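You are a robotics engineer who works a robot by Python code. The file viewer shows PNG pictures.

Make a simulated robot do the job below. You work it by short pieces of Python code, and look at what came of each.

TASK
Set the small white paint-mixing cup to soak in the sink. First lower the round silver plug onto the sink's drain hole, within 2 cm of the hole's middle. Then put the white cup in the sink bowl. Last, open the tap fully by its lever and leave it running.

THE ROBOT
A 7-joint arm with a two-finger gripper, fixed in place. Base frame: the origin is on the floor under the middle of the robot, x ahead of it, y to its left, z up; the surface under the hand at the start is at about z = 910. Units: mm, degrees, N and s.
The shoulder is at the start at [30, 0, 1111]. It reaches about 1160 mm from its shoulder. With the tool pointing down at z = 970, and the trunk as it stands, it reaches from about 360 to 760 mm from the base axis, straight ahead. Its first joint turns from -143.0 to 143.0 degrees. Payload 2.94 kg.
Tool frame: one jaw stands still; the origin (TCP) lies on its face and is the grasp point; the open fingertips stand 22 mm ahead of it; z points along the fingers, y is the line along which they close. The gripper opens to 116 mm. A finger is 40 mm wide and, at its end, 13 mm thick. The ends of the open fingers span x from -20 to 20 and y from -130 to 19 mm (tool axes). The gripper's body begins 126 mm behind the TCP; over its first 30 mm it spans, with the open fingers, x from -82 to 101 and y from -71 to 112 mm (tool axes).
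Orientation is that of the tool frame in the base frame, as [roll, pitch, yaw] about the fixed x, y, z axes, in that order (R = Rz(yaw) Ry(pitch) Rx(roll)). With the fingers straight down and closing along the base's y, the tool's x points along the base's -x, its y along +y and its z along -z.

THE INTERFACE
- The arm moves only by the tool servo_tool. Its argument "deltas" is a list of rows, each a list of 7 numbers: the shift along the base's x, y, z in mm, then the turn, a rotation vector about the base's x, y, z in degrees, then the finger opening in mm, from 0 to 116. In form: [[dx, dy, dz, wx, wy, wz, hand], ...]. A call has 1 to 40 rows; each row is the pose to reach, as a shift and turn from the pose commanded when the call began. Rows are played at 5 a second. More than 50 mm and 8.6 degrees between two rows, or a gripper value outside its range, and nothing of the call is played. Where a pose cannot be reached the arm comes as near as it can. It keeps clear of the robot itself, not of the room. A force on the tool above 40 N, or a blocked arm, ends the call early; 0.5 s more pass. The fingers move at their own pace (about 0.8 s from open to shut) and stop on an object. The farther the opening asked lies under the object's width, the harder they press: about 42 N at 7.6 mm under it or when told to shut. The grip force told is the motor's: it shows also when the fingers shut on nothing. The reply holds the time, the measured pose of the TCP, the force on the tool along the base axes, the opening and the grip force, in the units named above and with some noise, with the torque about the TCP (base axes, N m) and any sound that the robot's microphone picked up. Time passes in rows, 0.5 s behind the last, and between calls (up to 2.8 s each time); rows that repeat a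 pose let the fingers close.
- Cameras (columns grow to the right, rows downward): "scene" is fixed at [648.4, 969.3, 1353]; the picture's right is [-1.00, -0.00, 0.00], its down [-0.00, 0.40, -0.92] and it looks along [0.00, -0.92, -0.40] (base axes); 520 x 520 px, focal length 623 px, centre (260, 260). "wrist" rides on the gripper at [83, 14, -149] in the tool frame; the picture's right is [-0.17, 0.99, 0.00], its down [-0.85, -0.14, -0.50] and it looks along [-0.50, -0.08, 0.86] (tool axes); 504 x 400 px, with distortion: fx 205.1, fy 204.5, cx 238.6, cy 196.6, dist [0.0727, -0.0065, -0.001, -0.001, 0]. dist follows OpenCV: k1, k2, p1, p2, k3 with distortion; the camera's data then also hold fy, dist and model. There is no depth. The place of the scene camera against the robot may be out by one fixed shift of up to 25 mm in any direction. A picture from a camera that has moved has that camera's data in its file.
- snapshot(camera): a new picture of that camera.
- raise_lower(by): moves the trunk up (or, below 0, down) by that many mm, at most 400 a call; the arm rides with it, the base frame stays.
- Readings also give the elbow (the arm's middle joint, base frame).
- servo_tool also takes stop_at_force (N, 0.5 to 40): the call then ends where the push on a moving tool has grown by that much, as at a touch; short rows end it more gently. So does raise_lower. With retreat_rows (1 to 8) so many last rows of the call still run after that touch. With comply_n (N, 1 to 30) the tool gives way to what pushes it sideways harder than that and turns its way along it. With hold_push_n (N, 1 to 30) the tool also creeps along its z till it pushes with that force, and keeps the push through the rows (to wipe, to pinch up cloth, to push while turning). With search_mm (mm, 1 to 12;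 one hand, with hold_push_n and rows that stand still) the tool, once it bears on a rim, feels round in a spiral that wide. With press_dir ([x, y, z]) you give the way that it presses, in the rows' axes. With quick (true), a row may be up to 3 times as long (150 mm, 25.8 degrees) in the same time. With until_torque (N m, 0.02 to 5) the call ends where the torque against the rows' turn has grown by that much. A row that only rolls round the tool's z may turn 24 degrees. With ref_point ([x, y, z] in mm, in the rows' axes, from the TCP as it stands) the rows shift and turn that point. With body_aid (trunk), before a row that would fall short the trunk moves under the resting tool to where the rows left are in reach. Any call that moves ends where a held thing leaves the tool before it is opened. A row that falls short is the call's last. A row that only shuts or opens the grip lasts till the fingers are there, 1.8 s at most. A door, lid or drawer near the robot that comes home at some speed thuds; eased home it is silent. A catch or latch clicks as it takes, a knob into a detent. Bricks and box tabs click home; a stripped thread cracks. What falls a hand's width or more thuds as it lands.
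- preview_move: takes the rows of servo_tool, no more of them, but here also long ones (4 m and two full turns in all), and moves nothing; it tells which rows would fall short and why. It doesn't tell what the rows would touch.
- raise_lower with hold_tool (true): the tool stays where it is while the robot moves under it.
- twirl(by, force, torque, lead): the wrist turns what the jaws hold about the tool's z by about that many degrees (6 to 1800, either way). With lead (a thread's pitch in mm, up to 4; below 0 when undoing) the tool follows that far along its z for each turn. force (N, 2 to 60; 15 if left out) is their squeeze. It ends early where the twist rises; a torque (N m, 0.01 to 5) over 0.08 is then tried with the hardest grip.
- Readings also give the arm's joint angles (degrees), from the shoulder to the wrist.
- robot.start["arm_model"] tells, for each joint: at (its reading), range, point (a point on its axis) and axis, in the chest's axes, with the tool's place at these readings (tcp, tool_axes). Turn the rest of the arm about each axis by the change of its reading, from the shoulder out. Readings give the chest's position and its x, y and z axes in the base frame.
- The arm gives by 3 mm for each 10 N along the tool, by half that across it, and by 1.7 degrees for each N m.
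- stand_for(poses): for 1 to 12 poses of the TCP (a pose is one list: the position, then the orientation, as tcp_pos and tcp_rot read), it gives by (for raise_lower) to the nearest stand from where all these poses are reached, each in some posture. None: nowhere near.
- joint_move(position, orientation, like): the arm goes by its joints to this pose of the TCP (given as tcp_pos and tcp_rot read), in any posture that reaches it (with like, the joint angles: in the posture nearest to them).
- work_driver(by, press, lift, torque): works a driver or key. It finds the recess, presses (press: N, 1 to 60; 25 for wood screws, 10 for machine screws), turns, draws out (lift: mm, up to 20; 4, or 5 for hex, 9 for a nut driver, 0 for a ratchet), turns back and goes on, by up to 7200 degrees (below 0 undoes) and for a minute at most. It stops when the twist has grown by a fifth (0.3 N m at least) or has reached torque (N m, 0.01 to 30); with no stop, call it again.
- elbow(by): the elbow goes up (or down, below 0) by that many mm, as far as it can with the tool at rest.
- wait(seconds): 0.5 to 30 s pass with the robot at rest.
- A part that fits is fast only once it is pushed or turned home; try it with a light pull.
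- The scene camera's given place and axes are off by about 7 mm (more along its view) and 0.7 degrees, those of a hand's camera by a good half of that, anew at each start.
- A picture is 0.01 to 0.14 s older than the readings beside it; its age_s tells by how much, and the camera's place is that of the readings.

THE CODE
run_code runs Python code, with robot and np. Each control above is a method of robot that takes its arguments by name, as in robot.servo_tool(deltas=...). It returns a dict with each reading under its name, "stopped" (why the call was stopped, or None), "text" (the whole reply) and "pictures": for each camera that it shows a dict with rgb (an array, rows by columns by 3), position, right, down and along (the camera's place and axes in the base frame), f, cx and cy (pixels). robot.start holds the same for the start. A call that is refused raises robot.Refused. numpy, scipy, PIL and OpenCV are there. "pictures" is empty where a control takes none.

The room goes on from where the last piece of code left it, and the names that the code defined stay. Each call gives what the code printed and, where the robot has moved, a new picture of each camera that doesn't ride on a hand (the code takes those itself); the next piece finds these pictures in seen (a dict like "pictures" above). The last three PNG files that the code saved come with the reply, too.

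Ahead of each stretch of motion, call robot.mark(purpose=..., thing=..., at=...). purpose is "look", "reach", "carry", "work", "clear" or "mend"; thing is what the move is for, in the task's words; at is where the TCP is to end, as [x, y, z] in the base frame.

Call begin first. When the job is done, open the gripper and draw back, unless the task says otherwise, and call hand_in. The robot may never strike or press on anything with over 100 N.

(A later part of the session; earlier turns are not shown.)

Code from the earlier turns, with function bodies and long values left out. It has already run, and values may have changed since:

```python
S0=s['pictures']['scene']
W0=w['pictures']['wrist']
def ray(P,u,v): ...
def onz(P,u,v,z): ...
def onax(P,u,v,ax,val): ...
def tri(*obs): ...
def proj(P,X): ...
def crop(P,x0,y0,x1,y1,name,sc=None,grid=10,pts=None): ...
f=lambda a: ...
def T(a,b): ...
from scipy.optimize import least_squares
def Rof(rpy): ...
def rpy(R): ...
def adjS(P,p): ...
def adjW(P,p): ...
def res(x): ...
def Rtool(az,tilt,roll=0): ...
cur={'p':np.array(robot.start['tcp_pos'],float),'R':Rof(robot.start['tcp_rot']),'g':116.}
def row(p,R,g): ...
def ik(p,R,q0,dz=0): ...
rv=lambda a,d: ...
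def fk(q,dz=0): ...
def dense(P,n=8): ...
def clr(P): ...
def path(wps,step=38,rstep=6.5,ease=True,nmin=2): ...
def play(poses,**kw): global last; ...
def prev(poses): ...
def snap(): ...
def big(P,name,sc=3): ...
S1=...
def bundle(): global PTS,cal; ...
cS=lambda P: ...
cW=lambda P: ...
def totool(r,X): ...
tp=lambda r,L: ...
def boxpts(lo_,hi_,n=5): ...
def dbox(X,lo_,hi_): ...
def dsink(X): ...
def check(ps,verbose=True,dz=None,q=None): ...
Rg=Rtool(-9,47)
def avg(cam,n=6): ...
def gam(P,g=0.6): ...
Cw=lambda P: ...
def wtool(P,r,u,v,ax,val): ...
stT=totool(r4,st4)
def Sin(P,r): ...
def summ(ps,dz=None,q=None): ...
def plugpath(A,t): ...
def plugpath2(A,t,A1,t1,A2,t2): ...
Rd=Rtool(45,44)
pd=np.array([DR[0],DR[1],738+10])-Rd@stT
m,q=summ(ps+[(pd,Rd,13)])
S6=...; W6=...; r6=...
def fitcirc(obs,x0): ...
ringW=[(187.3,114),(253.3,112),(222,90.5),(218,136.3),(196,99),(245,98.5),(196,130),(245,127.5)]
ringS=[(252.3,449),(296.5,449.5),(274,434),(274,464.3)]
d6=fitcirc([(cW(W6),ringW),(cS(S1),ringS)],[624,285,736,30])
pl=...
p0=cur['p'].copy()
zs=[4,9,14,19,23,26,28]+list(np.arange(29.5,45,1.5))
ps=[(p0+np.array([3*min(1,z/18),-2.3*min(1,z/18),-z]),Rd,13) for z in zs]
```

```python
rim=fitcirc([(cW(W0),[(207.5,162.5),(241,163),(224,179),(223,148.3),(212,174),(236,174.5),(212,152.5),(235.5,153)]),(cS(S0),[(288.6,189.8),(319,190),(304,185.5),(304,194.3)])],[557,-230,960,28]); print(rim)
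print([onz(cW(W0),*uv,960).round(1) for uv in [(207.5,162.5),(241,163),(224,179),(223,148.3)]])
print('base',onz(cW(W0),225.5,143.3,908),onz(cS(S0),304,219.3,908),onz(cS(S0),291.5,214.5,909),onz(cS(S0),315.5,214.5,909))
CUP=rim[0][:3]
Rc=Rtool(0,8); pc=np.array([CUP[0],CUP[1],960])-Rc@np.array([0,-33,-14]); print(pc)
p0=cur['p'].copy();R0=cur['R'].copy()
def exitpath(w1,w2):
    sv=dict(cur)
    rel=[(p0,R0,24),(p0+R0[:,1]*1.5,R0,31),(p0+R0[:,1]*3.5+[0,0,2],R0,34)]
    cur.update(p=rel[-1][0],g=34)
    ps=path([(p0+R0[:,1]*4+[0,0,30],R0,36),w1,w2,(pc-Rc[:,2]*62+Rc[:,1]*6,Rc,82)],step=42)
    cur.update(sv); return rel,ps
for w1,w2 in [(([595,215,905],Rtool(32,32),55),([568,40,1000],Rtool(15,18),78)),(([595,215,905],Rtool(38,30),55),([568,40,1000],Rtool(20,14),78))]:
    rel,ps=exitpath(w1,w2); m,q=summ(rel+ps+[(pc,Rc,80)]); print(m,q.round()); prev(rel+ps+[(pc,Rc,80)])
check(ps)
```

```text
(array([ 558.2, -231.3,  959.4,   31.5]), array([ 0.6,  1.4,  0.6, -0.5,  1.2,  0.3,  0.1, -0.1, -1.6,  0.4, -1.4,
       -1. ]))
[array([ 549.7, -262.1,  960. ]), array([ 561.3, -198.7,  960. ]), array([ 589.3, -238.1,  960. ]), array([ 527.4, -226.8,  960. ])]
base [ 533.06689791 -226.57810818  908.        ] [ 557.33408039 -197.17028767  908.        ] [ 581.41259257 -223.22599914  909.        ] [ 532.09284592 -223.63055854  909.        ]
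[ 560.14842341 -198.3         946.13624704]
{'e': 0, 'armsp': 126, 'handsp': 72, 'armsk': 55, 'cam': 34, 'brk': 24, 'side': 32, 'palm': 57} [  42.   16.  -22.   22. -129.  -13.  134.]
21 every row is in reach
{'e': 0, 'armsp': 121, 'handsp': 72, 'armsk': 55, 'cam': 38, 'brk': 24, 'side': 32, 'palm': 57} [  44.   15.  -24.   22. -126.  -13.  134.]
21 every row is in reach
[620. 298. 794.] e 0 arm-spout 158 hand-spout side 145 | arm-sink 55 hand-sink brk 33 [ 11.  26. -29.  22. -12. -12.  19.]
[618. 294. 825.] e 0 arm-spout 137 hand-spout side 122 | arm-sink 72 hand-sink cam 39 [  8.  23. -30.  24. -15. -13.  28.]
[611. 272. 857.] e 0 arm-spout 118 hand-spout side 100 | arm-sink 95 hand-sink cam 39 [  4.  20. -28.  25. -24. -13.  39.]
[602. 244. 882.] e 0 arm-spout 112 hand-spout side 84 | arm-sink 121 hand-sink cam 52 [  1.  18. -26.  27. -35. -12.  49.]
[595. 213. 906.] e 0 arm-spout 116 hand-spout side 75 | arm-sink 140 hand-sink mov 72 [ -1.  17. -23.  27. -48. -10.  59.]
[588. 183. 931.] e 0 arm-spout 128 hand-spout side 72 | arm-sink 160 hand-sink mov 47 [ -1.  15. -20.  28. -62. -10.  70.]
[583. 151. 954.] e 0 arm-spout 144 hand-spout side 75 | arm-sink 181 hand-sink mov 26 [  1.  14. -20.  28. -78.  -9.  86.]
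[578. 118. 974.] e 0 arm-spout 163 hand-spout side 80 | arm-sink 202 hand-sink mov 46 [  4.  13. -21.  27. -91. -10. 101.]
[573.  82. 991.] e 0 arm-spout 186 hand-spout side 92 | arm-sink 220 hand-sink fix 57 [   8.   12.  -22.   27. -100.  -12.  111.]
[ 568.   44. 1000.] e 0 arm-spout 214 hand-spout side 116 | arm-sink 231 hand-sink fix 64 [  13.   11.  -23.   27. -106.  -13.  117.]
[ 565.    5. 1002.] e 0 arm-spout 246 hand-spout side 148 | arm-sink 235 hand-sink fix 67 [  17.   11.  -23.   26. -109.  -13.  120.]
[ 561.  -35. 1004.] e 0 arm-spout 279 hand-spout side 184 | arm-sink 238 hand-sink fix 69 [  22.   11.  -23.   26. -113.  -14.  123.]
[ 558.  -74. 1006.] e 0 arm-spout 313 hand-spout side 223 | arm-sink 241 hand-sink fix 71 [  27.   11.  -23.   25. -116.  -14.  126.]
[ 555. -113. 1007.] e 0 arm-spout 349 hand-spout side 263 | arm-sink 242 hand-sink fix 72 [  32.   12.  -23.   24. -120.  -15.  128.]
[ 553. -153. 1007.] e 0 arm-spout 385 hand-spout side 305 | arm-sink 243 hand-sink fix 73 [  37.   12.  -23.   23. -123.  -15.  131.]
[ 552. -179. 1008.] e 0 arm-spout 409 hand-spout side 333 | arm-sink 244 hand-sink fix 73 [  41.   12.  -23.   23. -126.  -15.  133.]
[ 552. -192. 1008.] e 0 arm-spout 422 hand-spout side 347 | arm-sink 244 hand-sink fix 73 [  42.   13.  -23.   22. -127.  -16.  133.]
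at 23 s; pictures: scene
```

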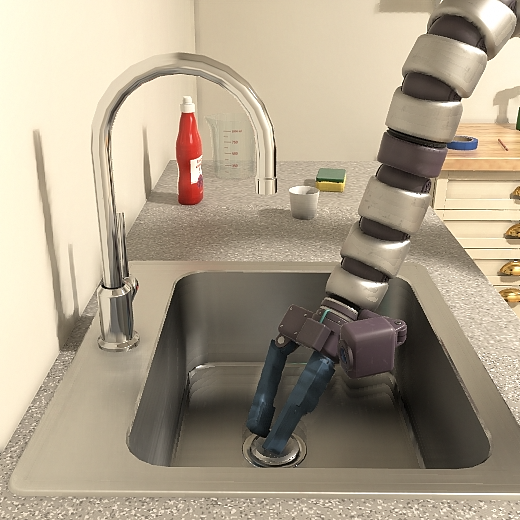

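```python
def exitpath(w0,w1,w2):
    sv=dict(cur)
    rel=[(p0,R0,24),(p0+R0[:,1]*1.5,R0,31),(p0+R0[:,1]*3.5+[0,0,2],R0,34)]
    cur.update(p=rel[-1][0],g=34)
    ps=path([(p0+R0[:,1]*4+[0,0,28],w0,36),w1,w2,(pc-Rc[:,2]*58+Rc[:,1]*6,Rc,82)],step=42)
    cur.update(sv); return rel,ps
cands=[(Rtool(43,40),([595,255,870],Rtool(32,22),45),([570,70,990],Rtool(15,12),74)),
(Rtool(43,40),([595,255,870],Rtool(25,24),45),([570,70,990],Rtool(8,14),74)),
(Rtool(45,40),([600,270,860],Rtool(40,18),45),([570,70,990],Rtool(15,10),74)),
(Rtool(42,41),([600,255,880],Rtool(20,28),45),([570,70,990],Rtool(0,16),74))]
for c in cands:
    rel,ps=exitpath(*c); m,q=summ(rel+ps+[(pc,Rc,80)]); print(m,q.round()); prev(rel+ps+[(pc,Rc,80)]); prev(rel+ps+[(pc,Rc,80),(pc,Rc@rv(np.array([0,0,1]),100),80)])
```

```text
{'e': 0, 'armsp': 81, 'handsp': 41, 'armsk': 55, 'cam': 38, 'brk': 24, 'side': 32, 'palm': 57} [  37.   16.  -17.   23. -137.  -12.  136.]
22 every row is in reach
23 would fall short: row 23 (row 23: joint 7 at its end (1 is at the shoulder); short by 0.0 mm and 53.0 degrees; another posture of the arm reaches the last pose; with body_aid the robot looks for a place from which the rows are in reach)
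{'e': 0, 'armsp': 87, 'handsp': 36, 'armsk': 55, 'cam': 37, 'brk': 24, 'side': 32, 'palm': 57} [  2.  16.  22.  22. -42.  12.  -6.]
22 every row is in reach
23 every row is in reach
{'e': 0, 'armsp': 59, 'handsp': 28, 'armsk': 55, 'cam': 38, 'brk': 24, 'side': 32, 'palm': 57} [  35.   16.  -14.   23. -142.  -11.  137.]
23 every row is in reach
24 would fall short: row 24 (row 24: joint 7 at its end (1 is at the shoulder); short by 0.0 mm and 53.0 degrees; another posture of the arm reaches the last pose; with body_aid the robot looks for a place from which the rows are in reach)
{'e': 0, 'armsp': 92, 'handsp': 27, 'armsk': 55, 'cam': 29, 'brk': 24, 'side': 32, 'palm': 57} [  6.  16.  19.  22. -36.  12.  -7.]
22 every row is in reach
23 every row is in reach
at 23 s; pictures: scene
```

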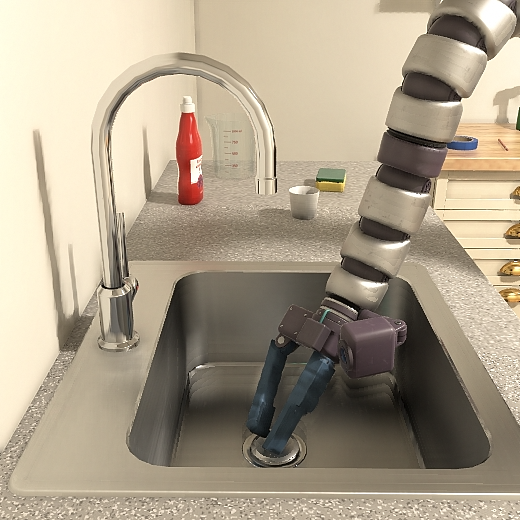

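```python
rel=[(p0,R0,25),(p0+R0[:,1]*1.5,R0,32),(p0+R0[:,1]*3.5+[0,0,2],R0,34),(p0+R0[:,1]*4+[0,0,13],Rtool(44.5,43),35),(p0+R0[:,1]*4+[0,0,30],Rtool(43,40),36)]
robot.mark(purpose='clear',thing='round silver plug',at=list(map(float,rel[-1][0])))
r8=play(rel)
W8=robot.snapshot(camera='wrist')['pictures']['wrist']
crop(gam(W8,.75),150,60,310,220,'a.png')
ps=path([([590,257,870],Rtool(24,24),45),([565,70,990],Rtool(7,14),74),(pc-Rc[:,2]*58+Rc[:,1]*6,Rc,82)],step=42)
m,q=summ(ps);print(m,q.round())
if not r8['stopped'] and prev(ps) and m['handsp']>30:
    robot.mark(purpose='reach',thing='white cup',at=list(map(float,pc)))
    r9=play(ps)
    W9=avg('wrist');S9=avg('scene')
    big(W9,'w.png'); crop(S9,230,410,320,480,'b.png')
```

```text
time: 24.7
tcp_pos: [620.2, 297.8, 805.1]
tcp_rot: [-179.8, 40.4, -136.6]
wrist_force: [-0.1, -0.8, -0.2]
moment: [-0.02, -0.01, -0.02]
opening: 36.3
grip_force: 0.1
joint angles: [8.9, 24.2, -29.8, 22.3, -13.7, -10.5, 26.1]
elbow: [401.9, 157.4, 1249.6]
joints allow a turn about the tool's z of: [170.0, -200.0]
trunk travel left (down, up): [-297.0, 193.0]
chest position: [2.4, 0.4, 1202.9]
chest axes: [[1.0, -0.0001, -0.002], [0.0001, 1.0, -0.0007], [0.002, 0.0007, 1.0]]
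a.png scale 7 origin 150 60
{'e': 0, 'armsp': 91, 'handsp': 38, 'armsk': 82, 'cam': 28, 'brk': 52, 'side': 61, 'palm': 71} [  4.  13.  21.  23. -41.  14.  -4.]
18 every row is in reach
time: 29.5
tcp_pos: [554.8, -192.4, 1003.9]
tcp_rot: [-179.7, 8.3, -179.6]
wrist_force: [-0.5, -0.3, 0.6]
moment: [-0.02, 0.03, -0.03]
opening: 82.6
grip_force: 0.0
joint angles: [-3.1, 12.0, 28.1, 21.7, -54.6, 15.8, -0.3]
elbow: [335.3, -190.1, 1451.6]
joints allow a turn about the tool's z of: [210.0, -170.0]
trunk travel left (down, up): [-297.0, 193.0]
chest position: [2.3, -2.2, 1203.1]
chest axes: [[1.0, 0.0, -0.0017], [0.0, 1.0, 0.0008], [0.0017, -0.0008, 1.0]]
b.png scale 13 origin 230 410
at 29 s; pictures: scene, a.png, w.png, b.png
```

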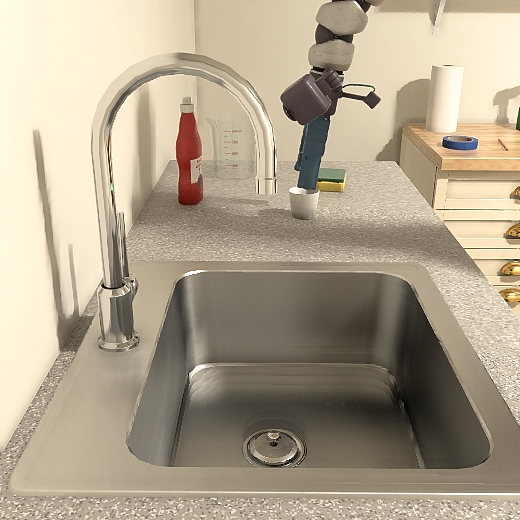

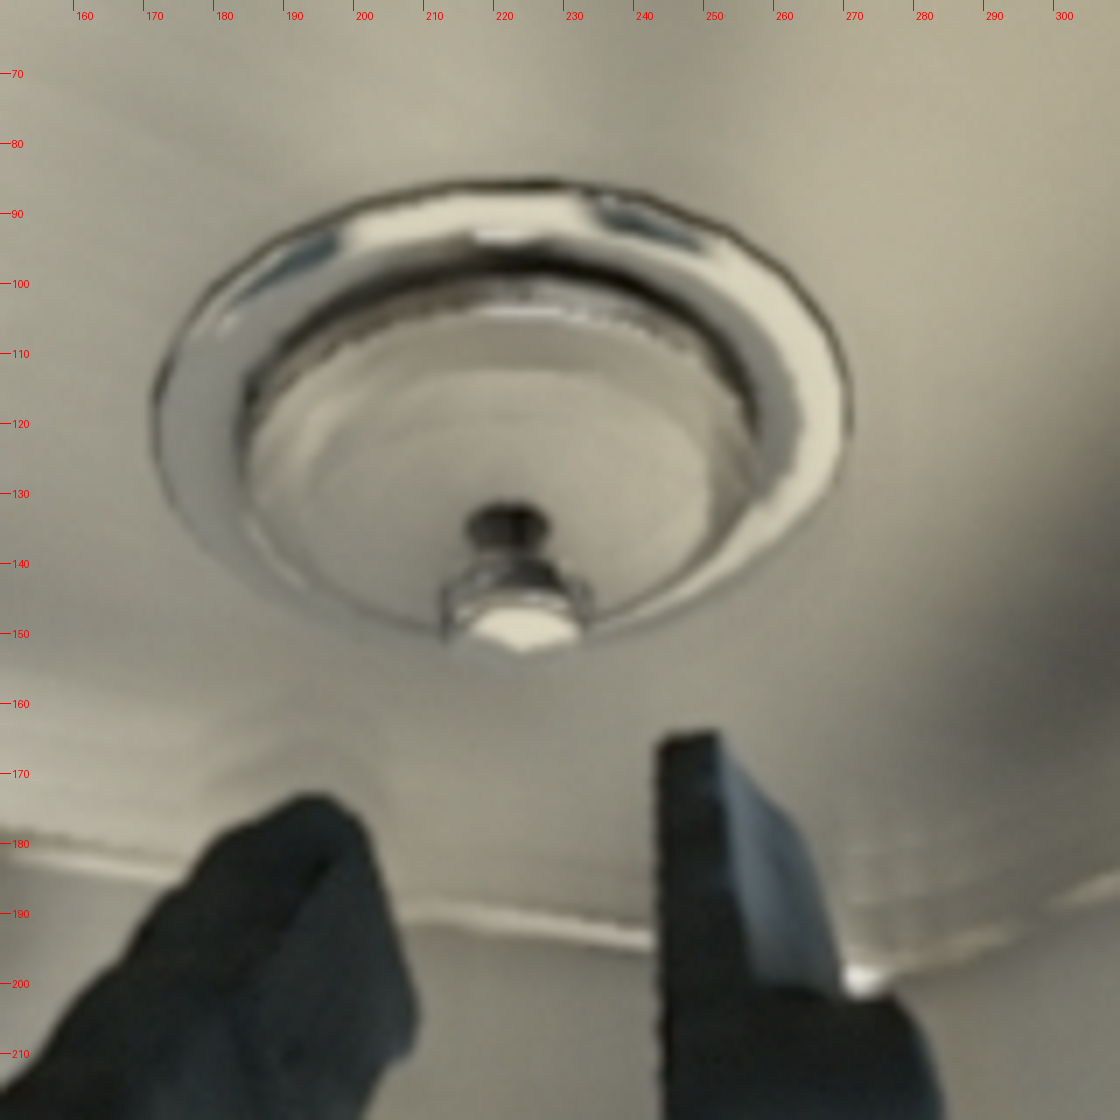

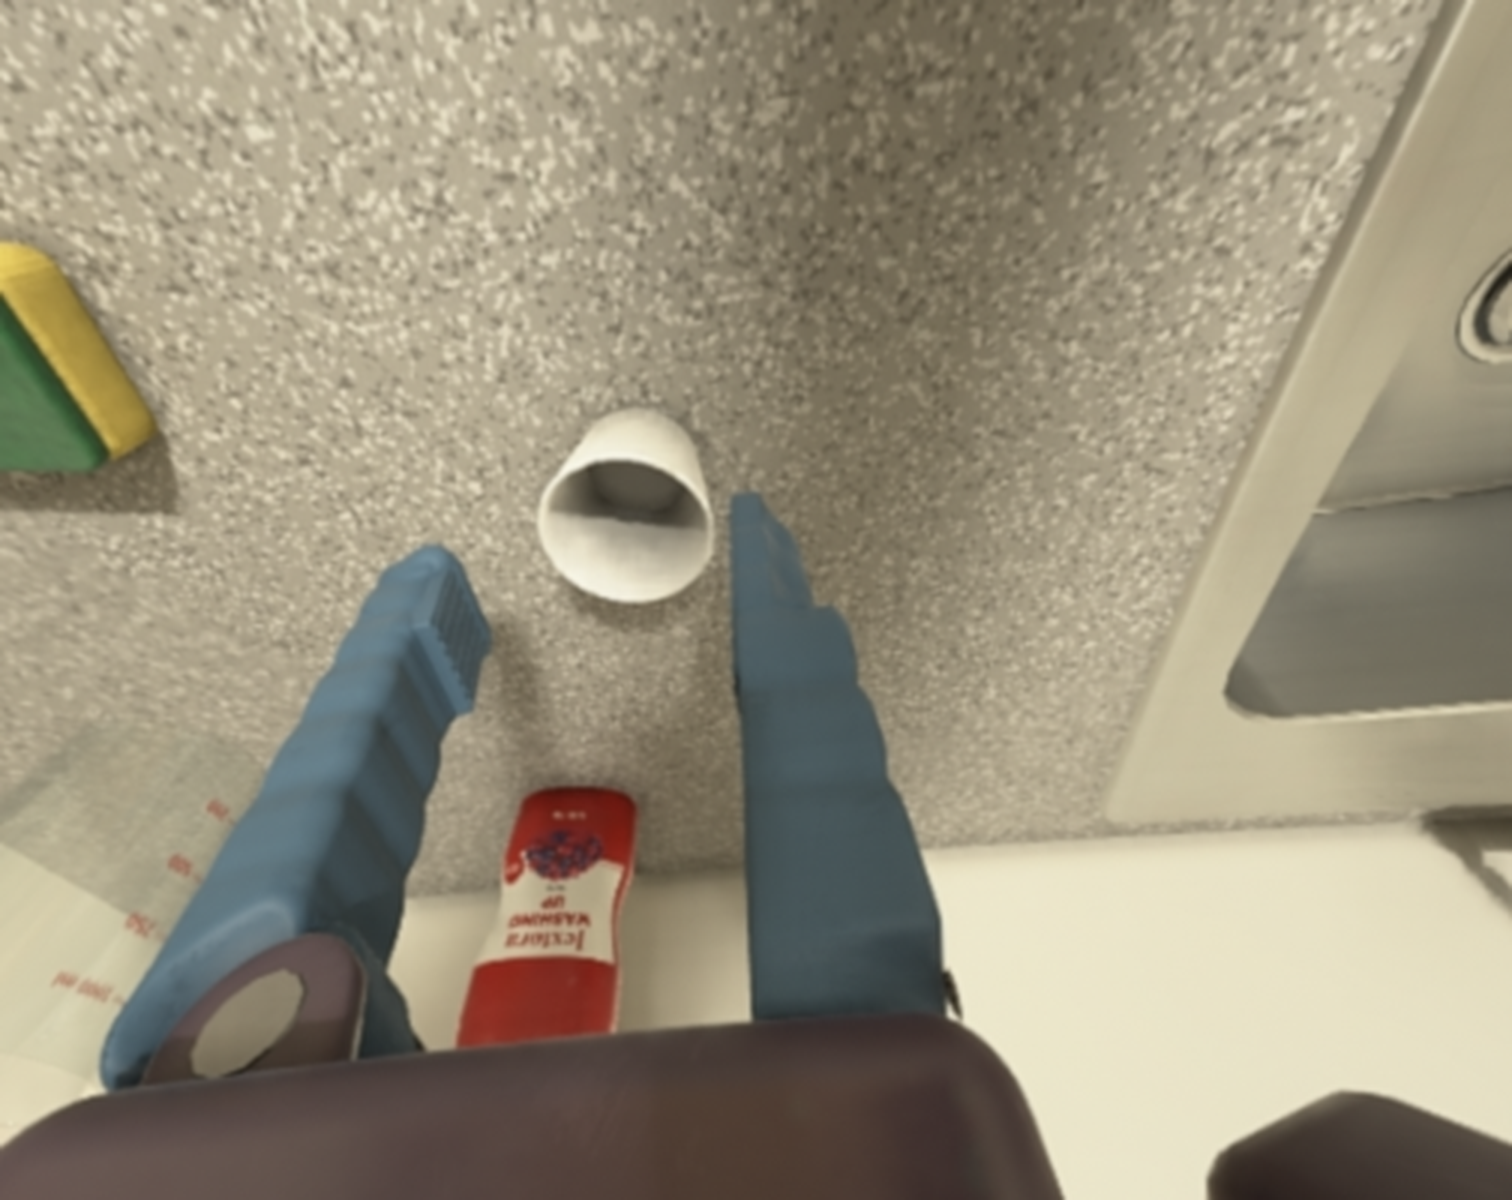

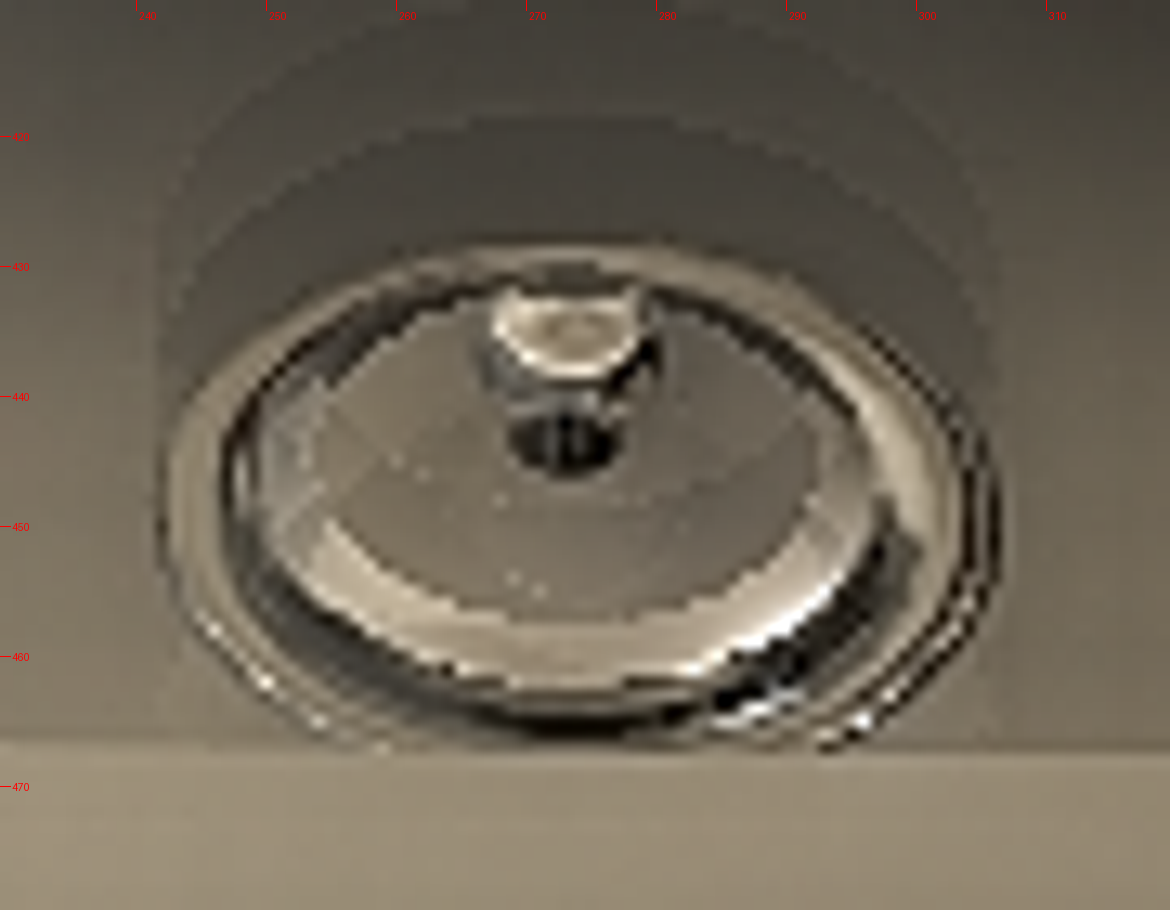

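```python
rim=fitcirc([(cW(W9),[(f(538),f(523)),(f(714),f(522)),(f(632),f(602)),(f(620),f(455)),(f(560),f(572)),(f(692),f(579))]),(cW(W0),[(207.5,162.5),(241,163),(224,179),(223,148.3)]),(cS(S0),[(288.6,189.8),(319,190),(304,185.5),(304,194.3)])],[557,-230,960,28]); print(rim, totool(r9,rim[0][:3]))
CUP=rim[0][:3]; RC=rim[0][3]
pc=CUP-Rc@np.array([0,-RC-0.5,-12]); print(pc)
sv=dict(cur); cur.update(p=pc,R=Rc,g=58)
for A,xy in ((20,(600,175)),(30,(600,175)),(30,(585,185)),(40,(600,180))):
    Rp=Rtool(A,8); pp=np.array([*xy,CUP[2]-908+738])-Rp@np.array([0,-RC,-12])
    ps=path([(pc+[0,12,35],Rc,58),([560,-60,1003],Rtool(A*.4,8),58),([562,100,1000],Rtool(A*.85,8),58),([pp[0]-10,pp[1]-22,930],Rp,58),(pp+[0,0,18],Rp,58)],step=40)
    m,q=summ([(pc,Rc,58)]+ps+[(pp,Rp,58)]);print(A,pp.round(),m,q.round())
cur.update(sv)
```

```text
(array([ 558.8, -231.6,  959.4,   31.4]), array([ 0.2, -0.2,  1.5, -1.4,  1.1, -0.3,  0.5,  1.6,  0.1,  0.2, -2.1,
        1. , -1.6, -0.6])) [  2.7 -39.   44.8]
[ 560.47007721 -199.7         947.51678318]
20 [591. 205. 778.] {'e': 0, 'armsp': 67, 'handsp': 15, 'armsk': 105, 'cam': 50, 'brk': 109, 'side': 121, 'palm': 55} [-45.  25.  22.  17. -16.   8.  -3.]
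30 [586. 203. 778.] {'e': 0, 'armsp': 75, 'handsp': 30, 'armsk': 99, 'cam': 49, 'brk': 92, 'side': 100, 'palm': 50} [-46.  25.  23.  17. -15.   8. -16.]
30 [571. 213. 778.] {'e': 0, 'armsp': 80, 'handsp': 40, 'armsk': 107, 'cam': 34, 'brk': 77, 'side': 85, 'palm': 60} [-47.  25.  23.  18. -20.   8. -11.]
40 [581. 205. 778.] {'e': 0, 'armsp': 78, 'handsp': 42, 'armsk': 97, 'cam': 53, 'brk': 77, 'side': 81, 'palm': 52} [-46.  25.  24.  17. -12.   9. -30.]
at 29 s; pictures: none, as the robot has not moved
```

```python
pcc=pc-np.array([2,0,0.3])
robot.mark(purpose='reach',thing='white cup',at=list(map(float,pc)))
ps=path([(pcc-Rc[:,2]*22+[0,6,0],Rc,78),(pcc+[0,3,0],Rc,72)],step=22)+[(pcc+[0,0.5,0],Rc,66),(pcc,Rc,58.5),(pcc,Rc,58.5)]
r10=play(ps)
W10=avg('wrist');S10=avg('scene')
crop(W10,130,100,310,280,'a.png'); crop(S10,265,150,345,230,'b.png')
```

```text
time: 31.4
tcp_pos: [558.6, -200.7, 947.0]
tcp_rot: [180.0, 8.4, 179.9]
wrist_force: [0.4, 0.0, 0.5]
moment: [0.01, -0.01, -0.02]
opening: 59.4
grip_force: 7.5
joint angles: [-3.9, 14.6, 29.0, 21.1, -53.1, 13.7, -3.0]
elbow: [356.2, -191.9, 1413.5]
joints allow a turn about the tool's z of: [180.0, -160.0]
trunk travel left (down, up): [-297.0, 193.0]
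chest position: [2.4, -2.2, 1203.1]
chest axes: [[1.0, 0.0, -0.0018], [0.0, 1.0, 0.0009], [0.0018, -0.0009, 1.0]]
a.png scale 6 origin 130 100
b.png scale 15 origin 265 150
at 31 s; pictures: scene, a.png, b.png
```

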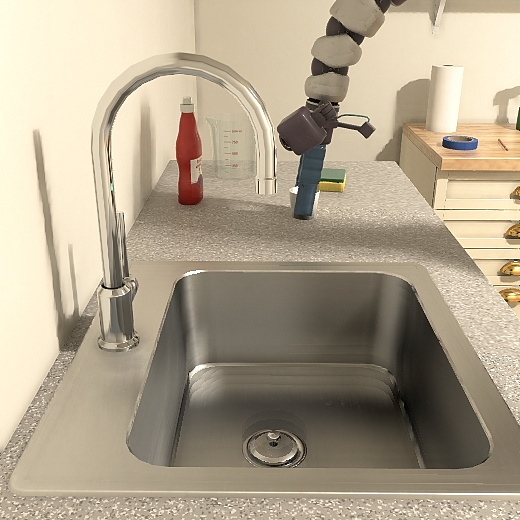

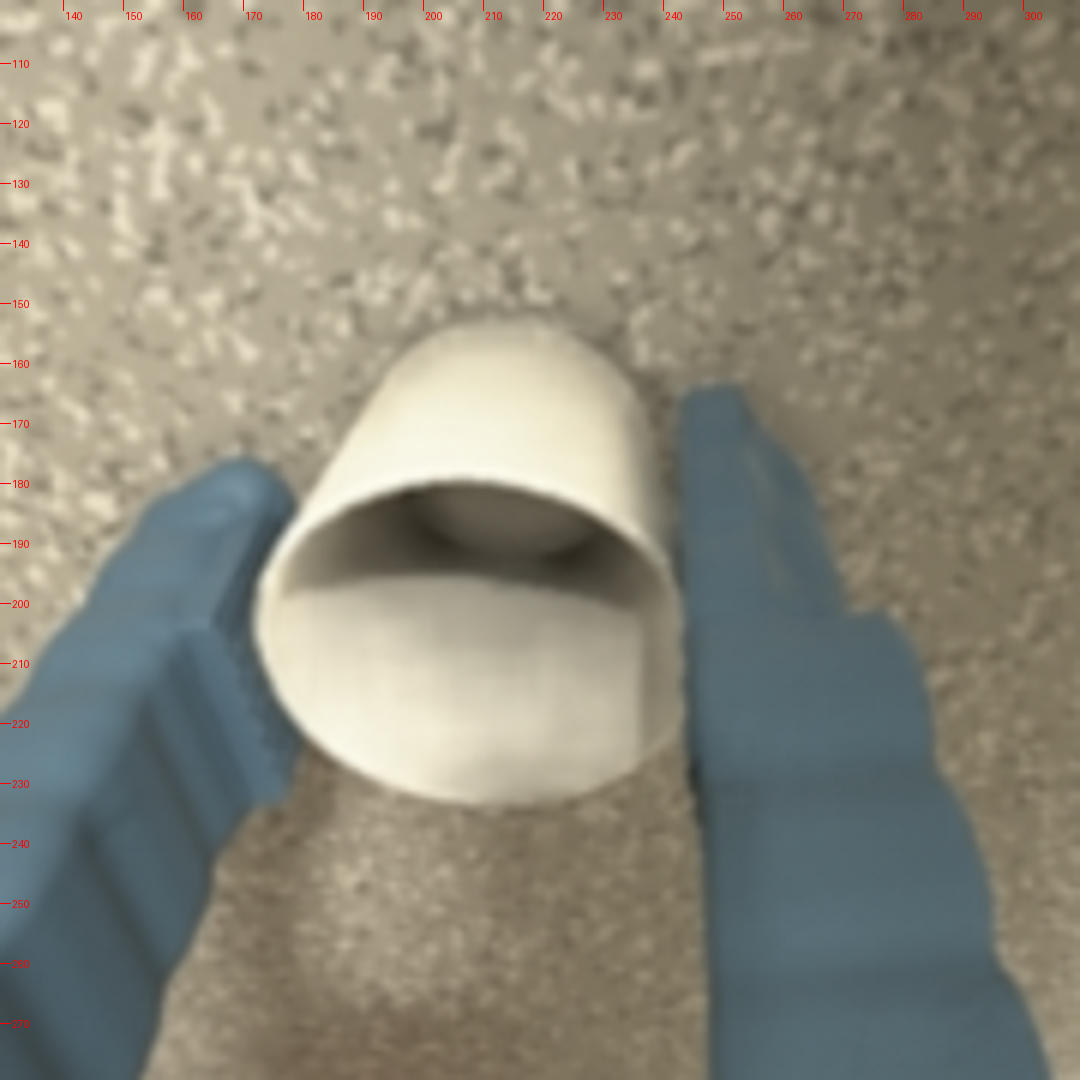

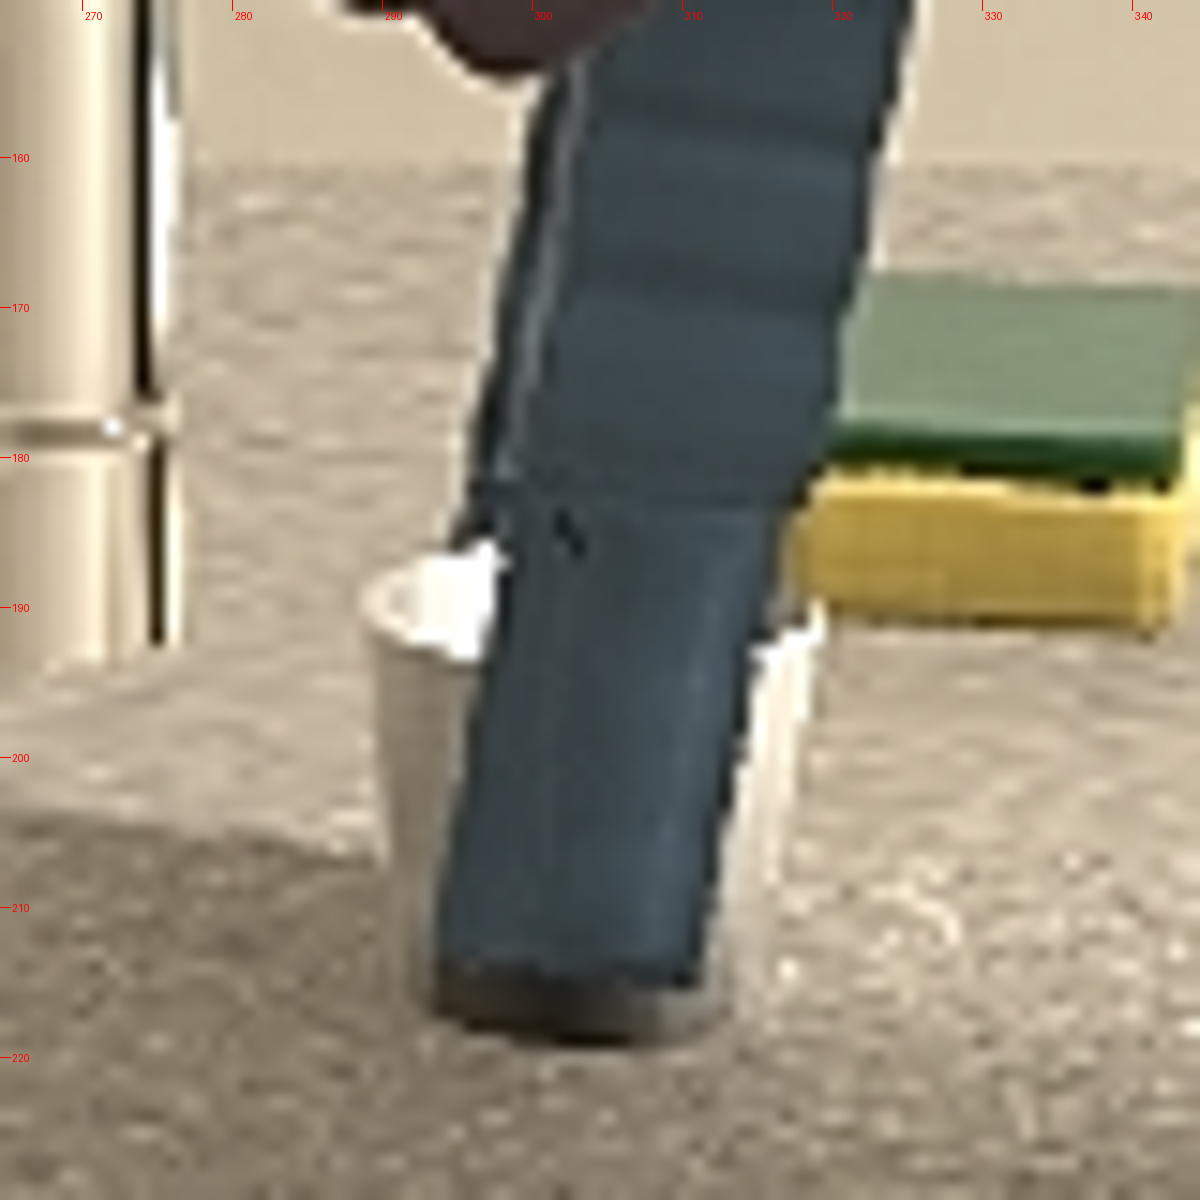

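```python
g=55.4; A=35
Rp=Rtool(A,8); pp=np.array([590,180,CUP[2]-908+738])-Rp@np.array([0,-RC,-12])
pc0=cur['p'].copy(); cur['g']=g
ps=[(pc0+[0,0,1],Rc,g)]+path([(pc0+[0,14,32],Rc,g),([560,-60,1000],Rtool(A*.4,8),g),([560,105,997],Rtool(A*.85,8),g),([pp[0]-8,pp[1]-20,925],Rp,g),(pp+[0,0,16],Rp,g)],step=40)
m,q=summ(ps);print(m,q.round())
print([int(dsink(p+R@np.array([5,-31,39]))[0]) for p,R,_ in ps])
if prev(ps) and m['handsp']>30:
    robot.mark(purpose='carry',thing='white cup',at=list(map(float,pp)))
    r11=play(ps)
    W11=avg('wrist');S11=avg('scene')
    big(W11,'w.png',2); crop(S11,225,320,385,480,'b.png')
```

```text
{'e': 0, 'armsp': 82, 'handsp': 42, 'armsk': 109, 'cam': 42, 'brk': 82, 'side': 82, 'palm': 55} [-46.  24.  24.  18. -22.   8. -17.]
[-291, 12, 34, 43, 48, 50, 50, 50, 49, 48, 56, 71, 92, 104, 110, 113, 113, 112]
18 every row is in reach
time: 36.0
tcp_pos: [575.1, 206.0, 792.5]
tcp_rot: [-180.0, 8.4, -144.9]
wrist_force: [-0.4, 0.1, 0.5]
moment: [-0.02, 0.01, -0.05]
opening: 58.3
grip_force: 15.2
joint angles: [-44.5, 23.6, 23.1, 18.7, -22.8, 7.8, -15.5]
elbow: [439.2, 134.6, 1296.3]
joints allow a turn about the tool's z of: [200.0, -150.0]
trunk travel left (down, up): [-297.0, 193.0]
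chest position: [2.3, 1.2, 1202.6]
chest axes: [[1.0, 0.0, -0.002], [-0.0001, 1.0, -0.0009], [0.002, 0.0009, 1.0]]
b.png scale 7 origin 225 320
at 36 s; pictures: scene, w.png, b.png
```

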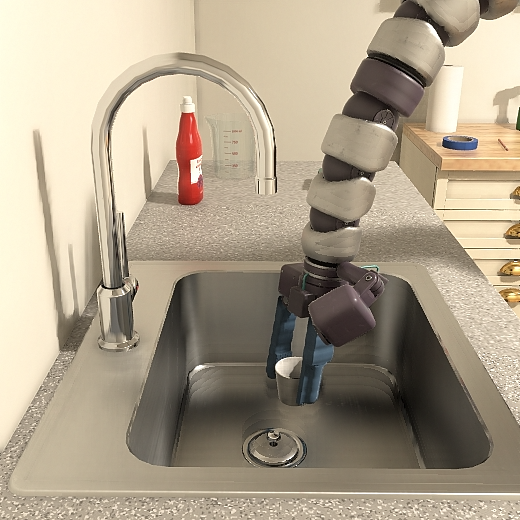

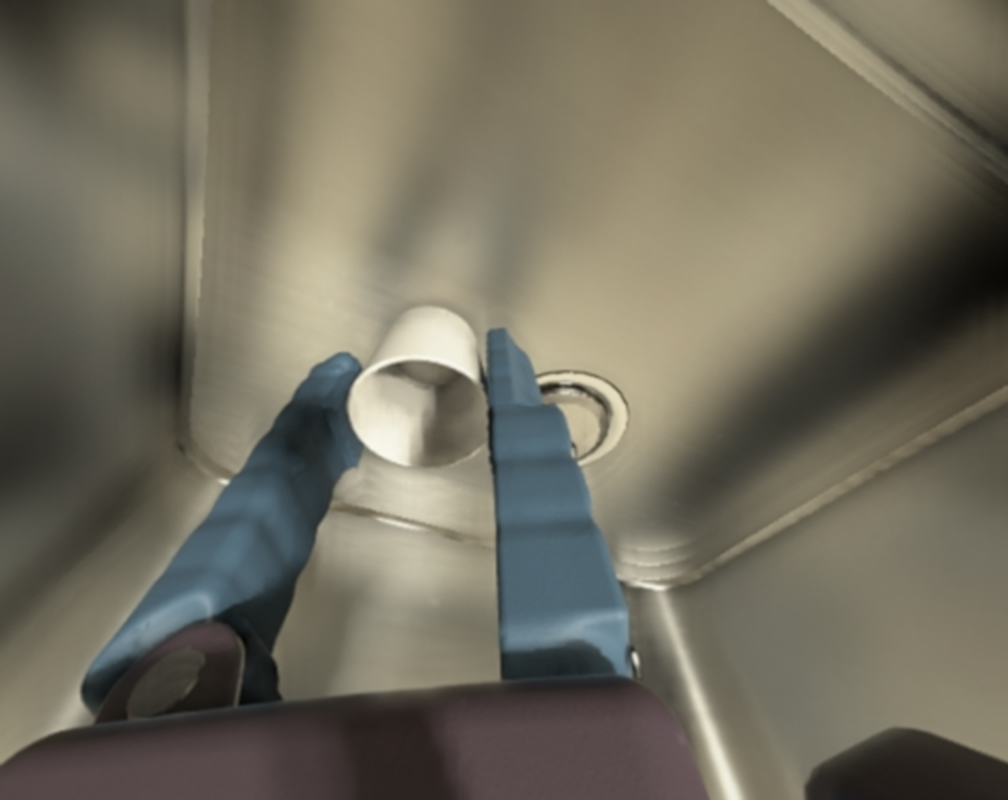

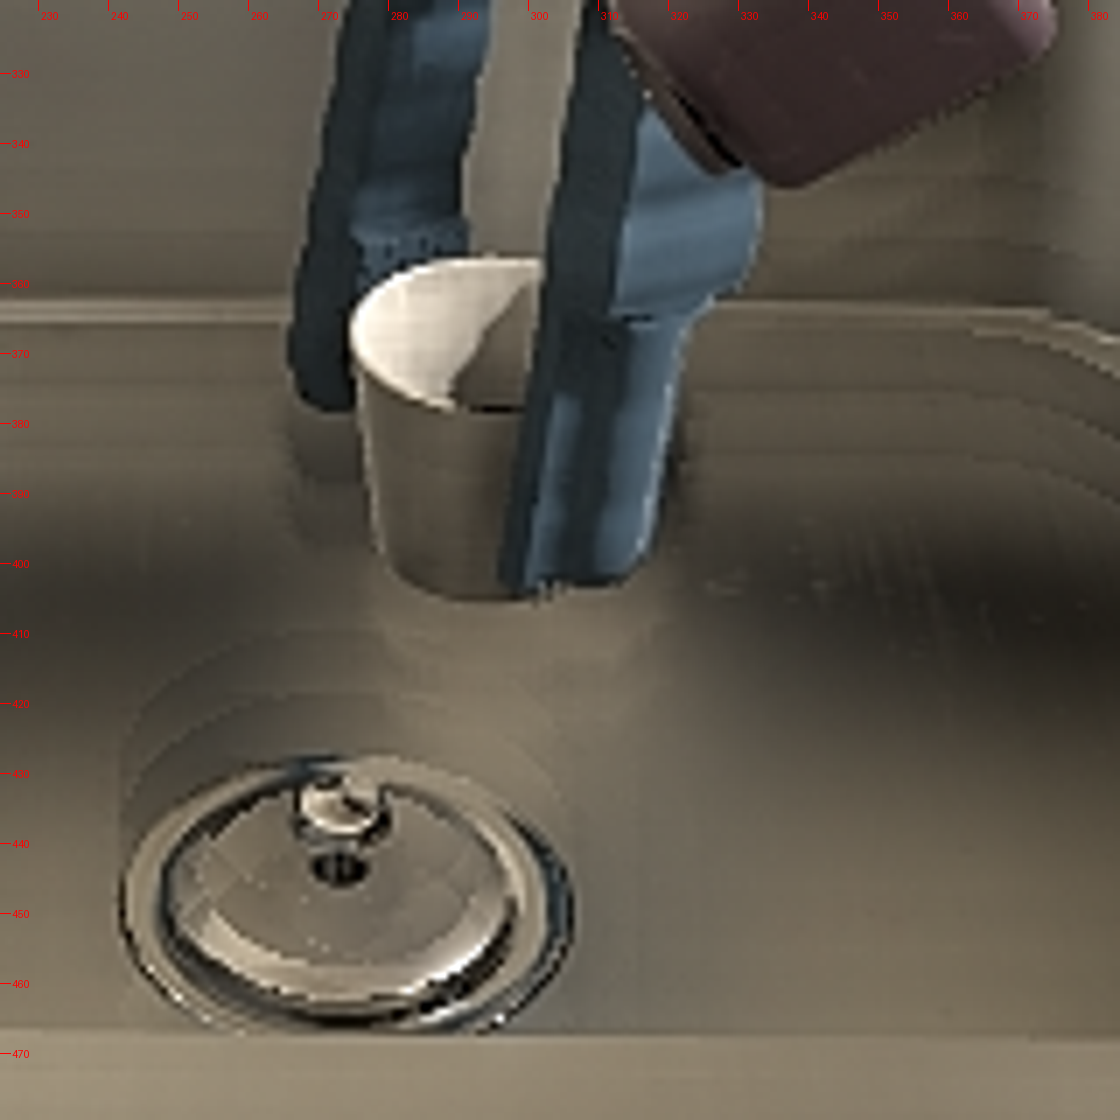

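```python
p0=cur['p'].copy()
zs=[3.5,7,10]+list(np.arange(11.5,26,1.5))
ps=[(p0-[0,0,z],Rp,g) for z in zs]
r12=play(ps,stop_at_force=2.5)
W12=avg('wrist');S12=avg('scene')
crop(W12,130,100,330,280,'a.png'); crop(S12,225,320,385,480,'b.png')
```

```text
time: 38.3
tcp_pos: [575.5, 204.7, 777.1]
tcp_rot: [-180.0, 8.4, -144.9]
wrist_force: [-0.7, 0.2, -0.2]
moment: [0.0, -0.01, 0.0]
opening: 58.3
grip_force: 14.4
joint angles: [-44.5, 24.5, 22.6, 18.4, -18.5, 7.4, -18.5]
elbow: [441.3, 140.5, 1283.8]
joints allow a turn about the tool's z of: [200.0, -150.0]
trunk travel left (down, up): [-297.0, 193.0]
chest position: [2.4, 1.4, 1202.6]
chest axes: [[1.0, 0.0, -0.002], [0.0, 1.0, -0.001], [0.002, 0.001, 1.0]]
stopped in row 9: the force on the tool changed by as much as was asked; the commanded pose now lies on the row's line, as far along as the tool got
a.png scale 6 origin 130 100
b.png scale 7 origin 225 320
at 38 s; pictures: scene, a.png, b.png
```

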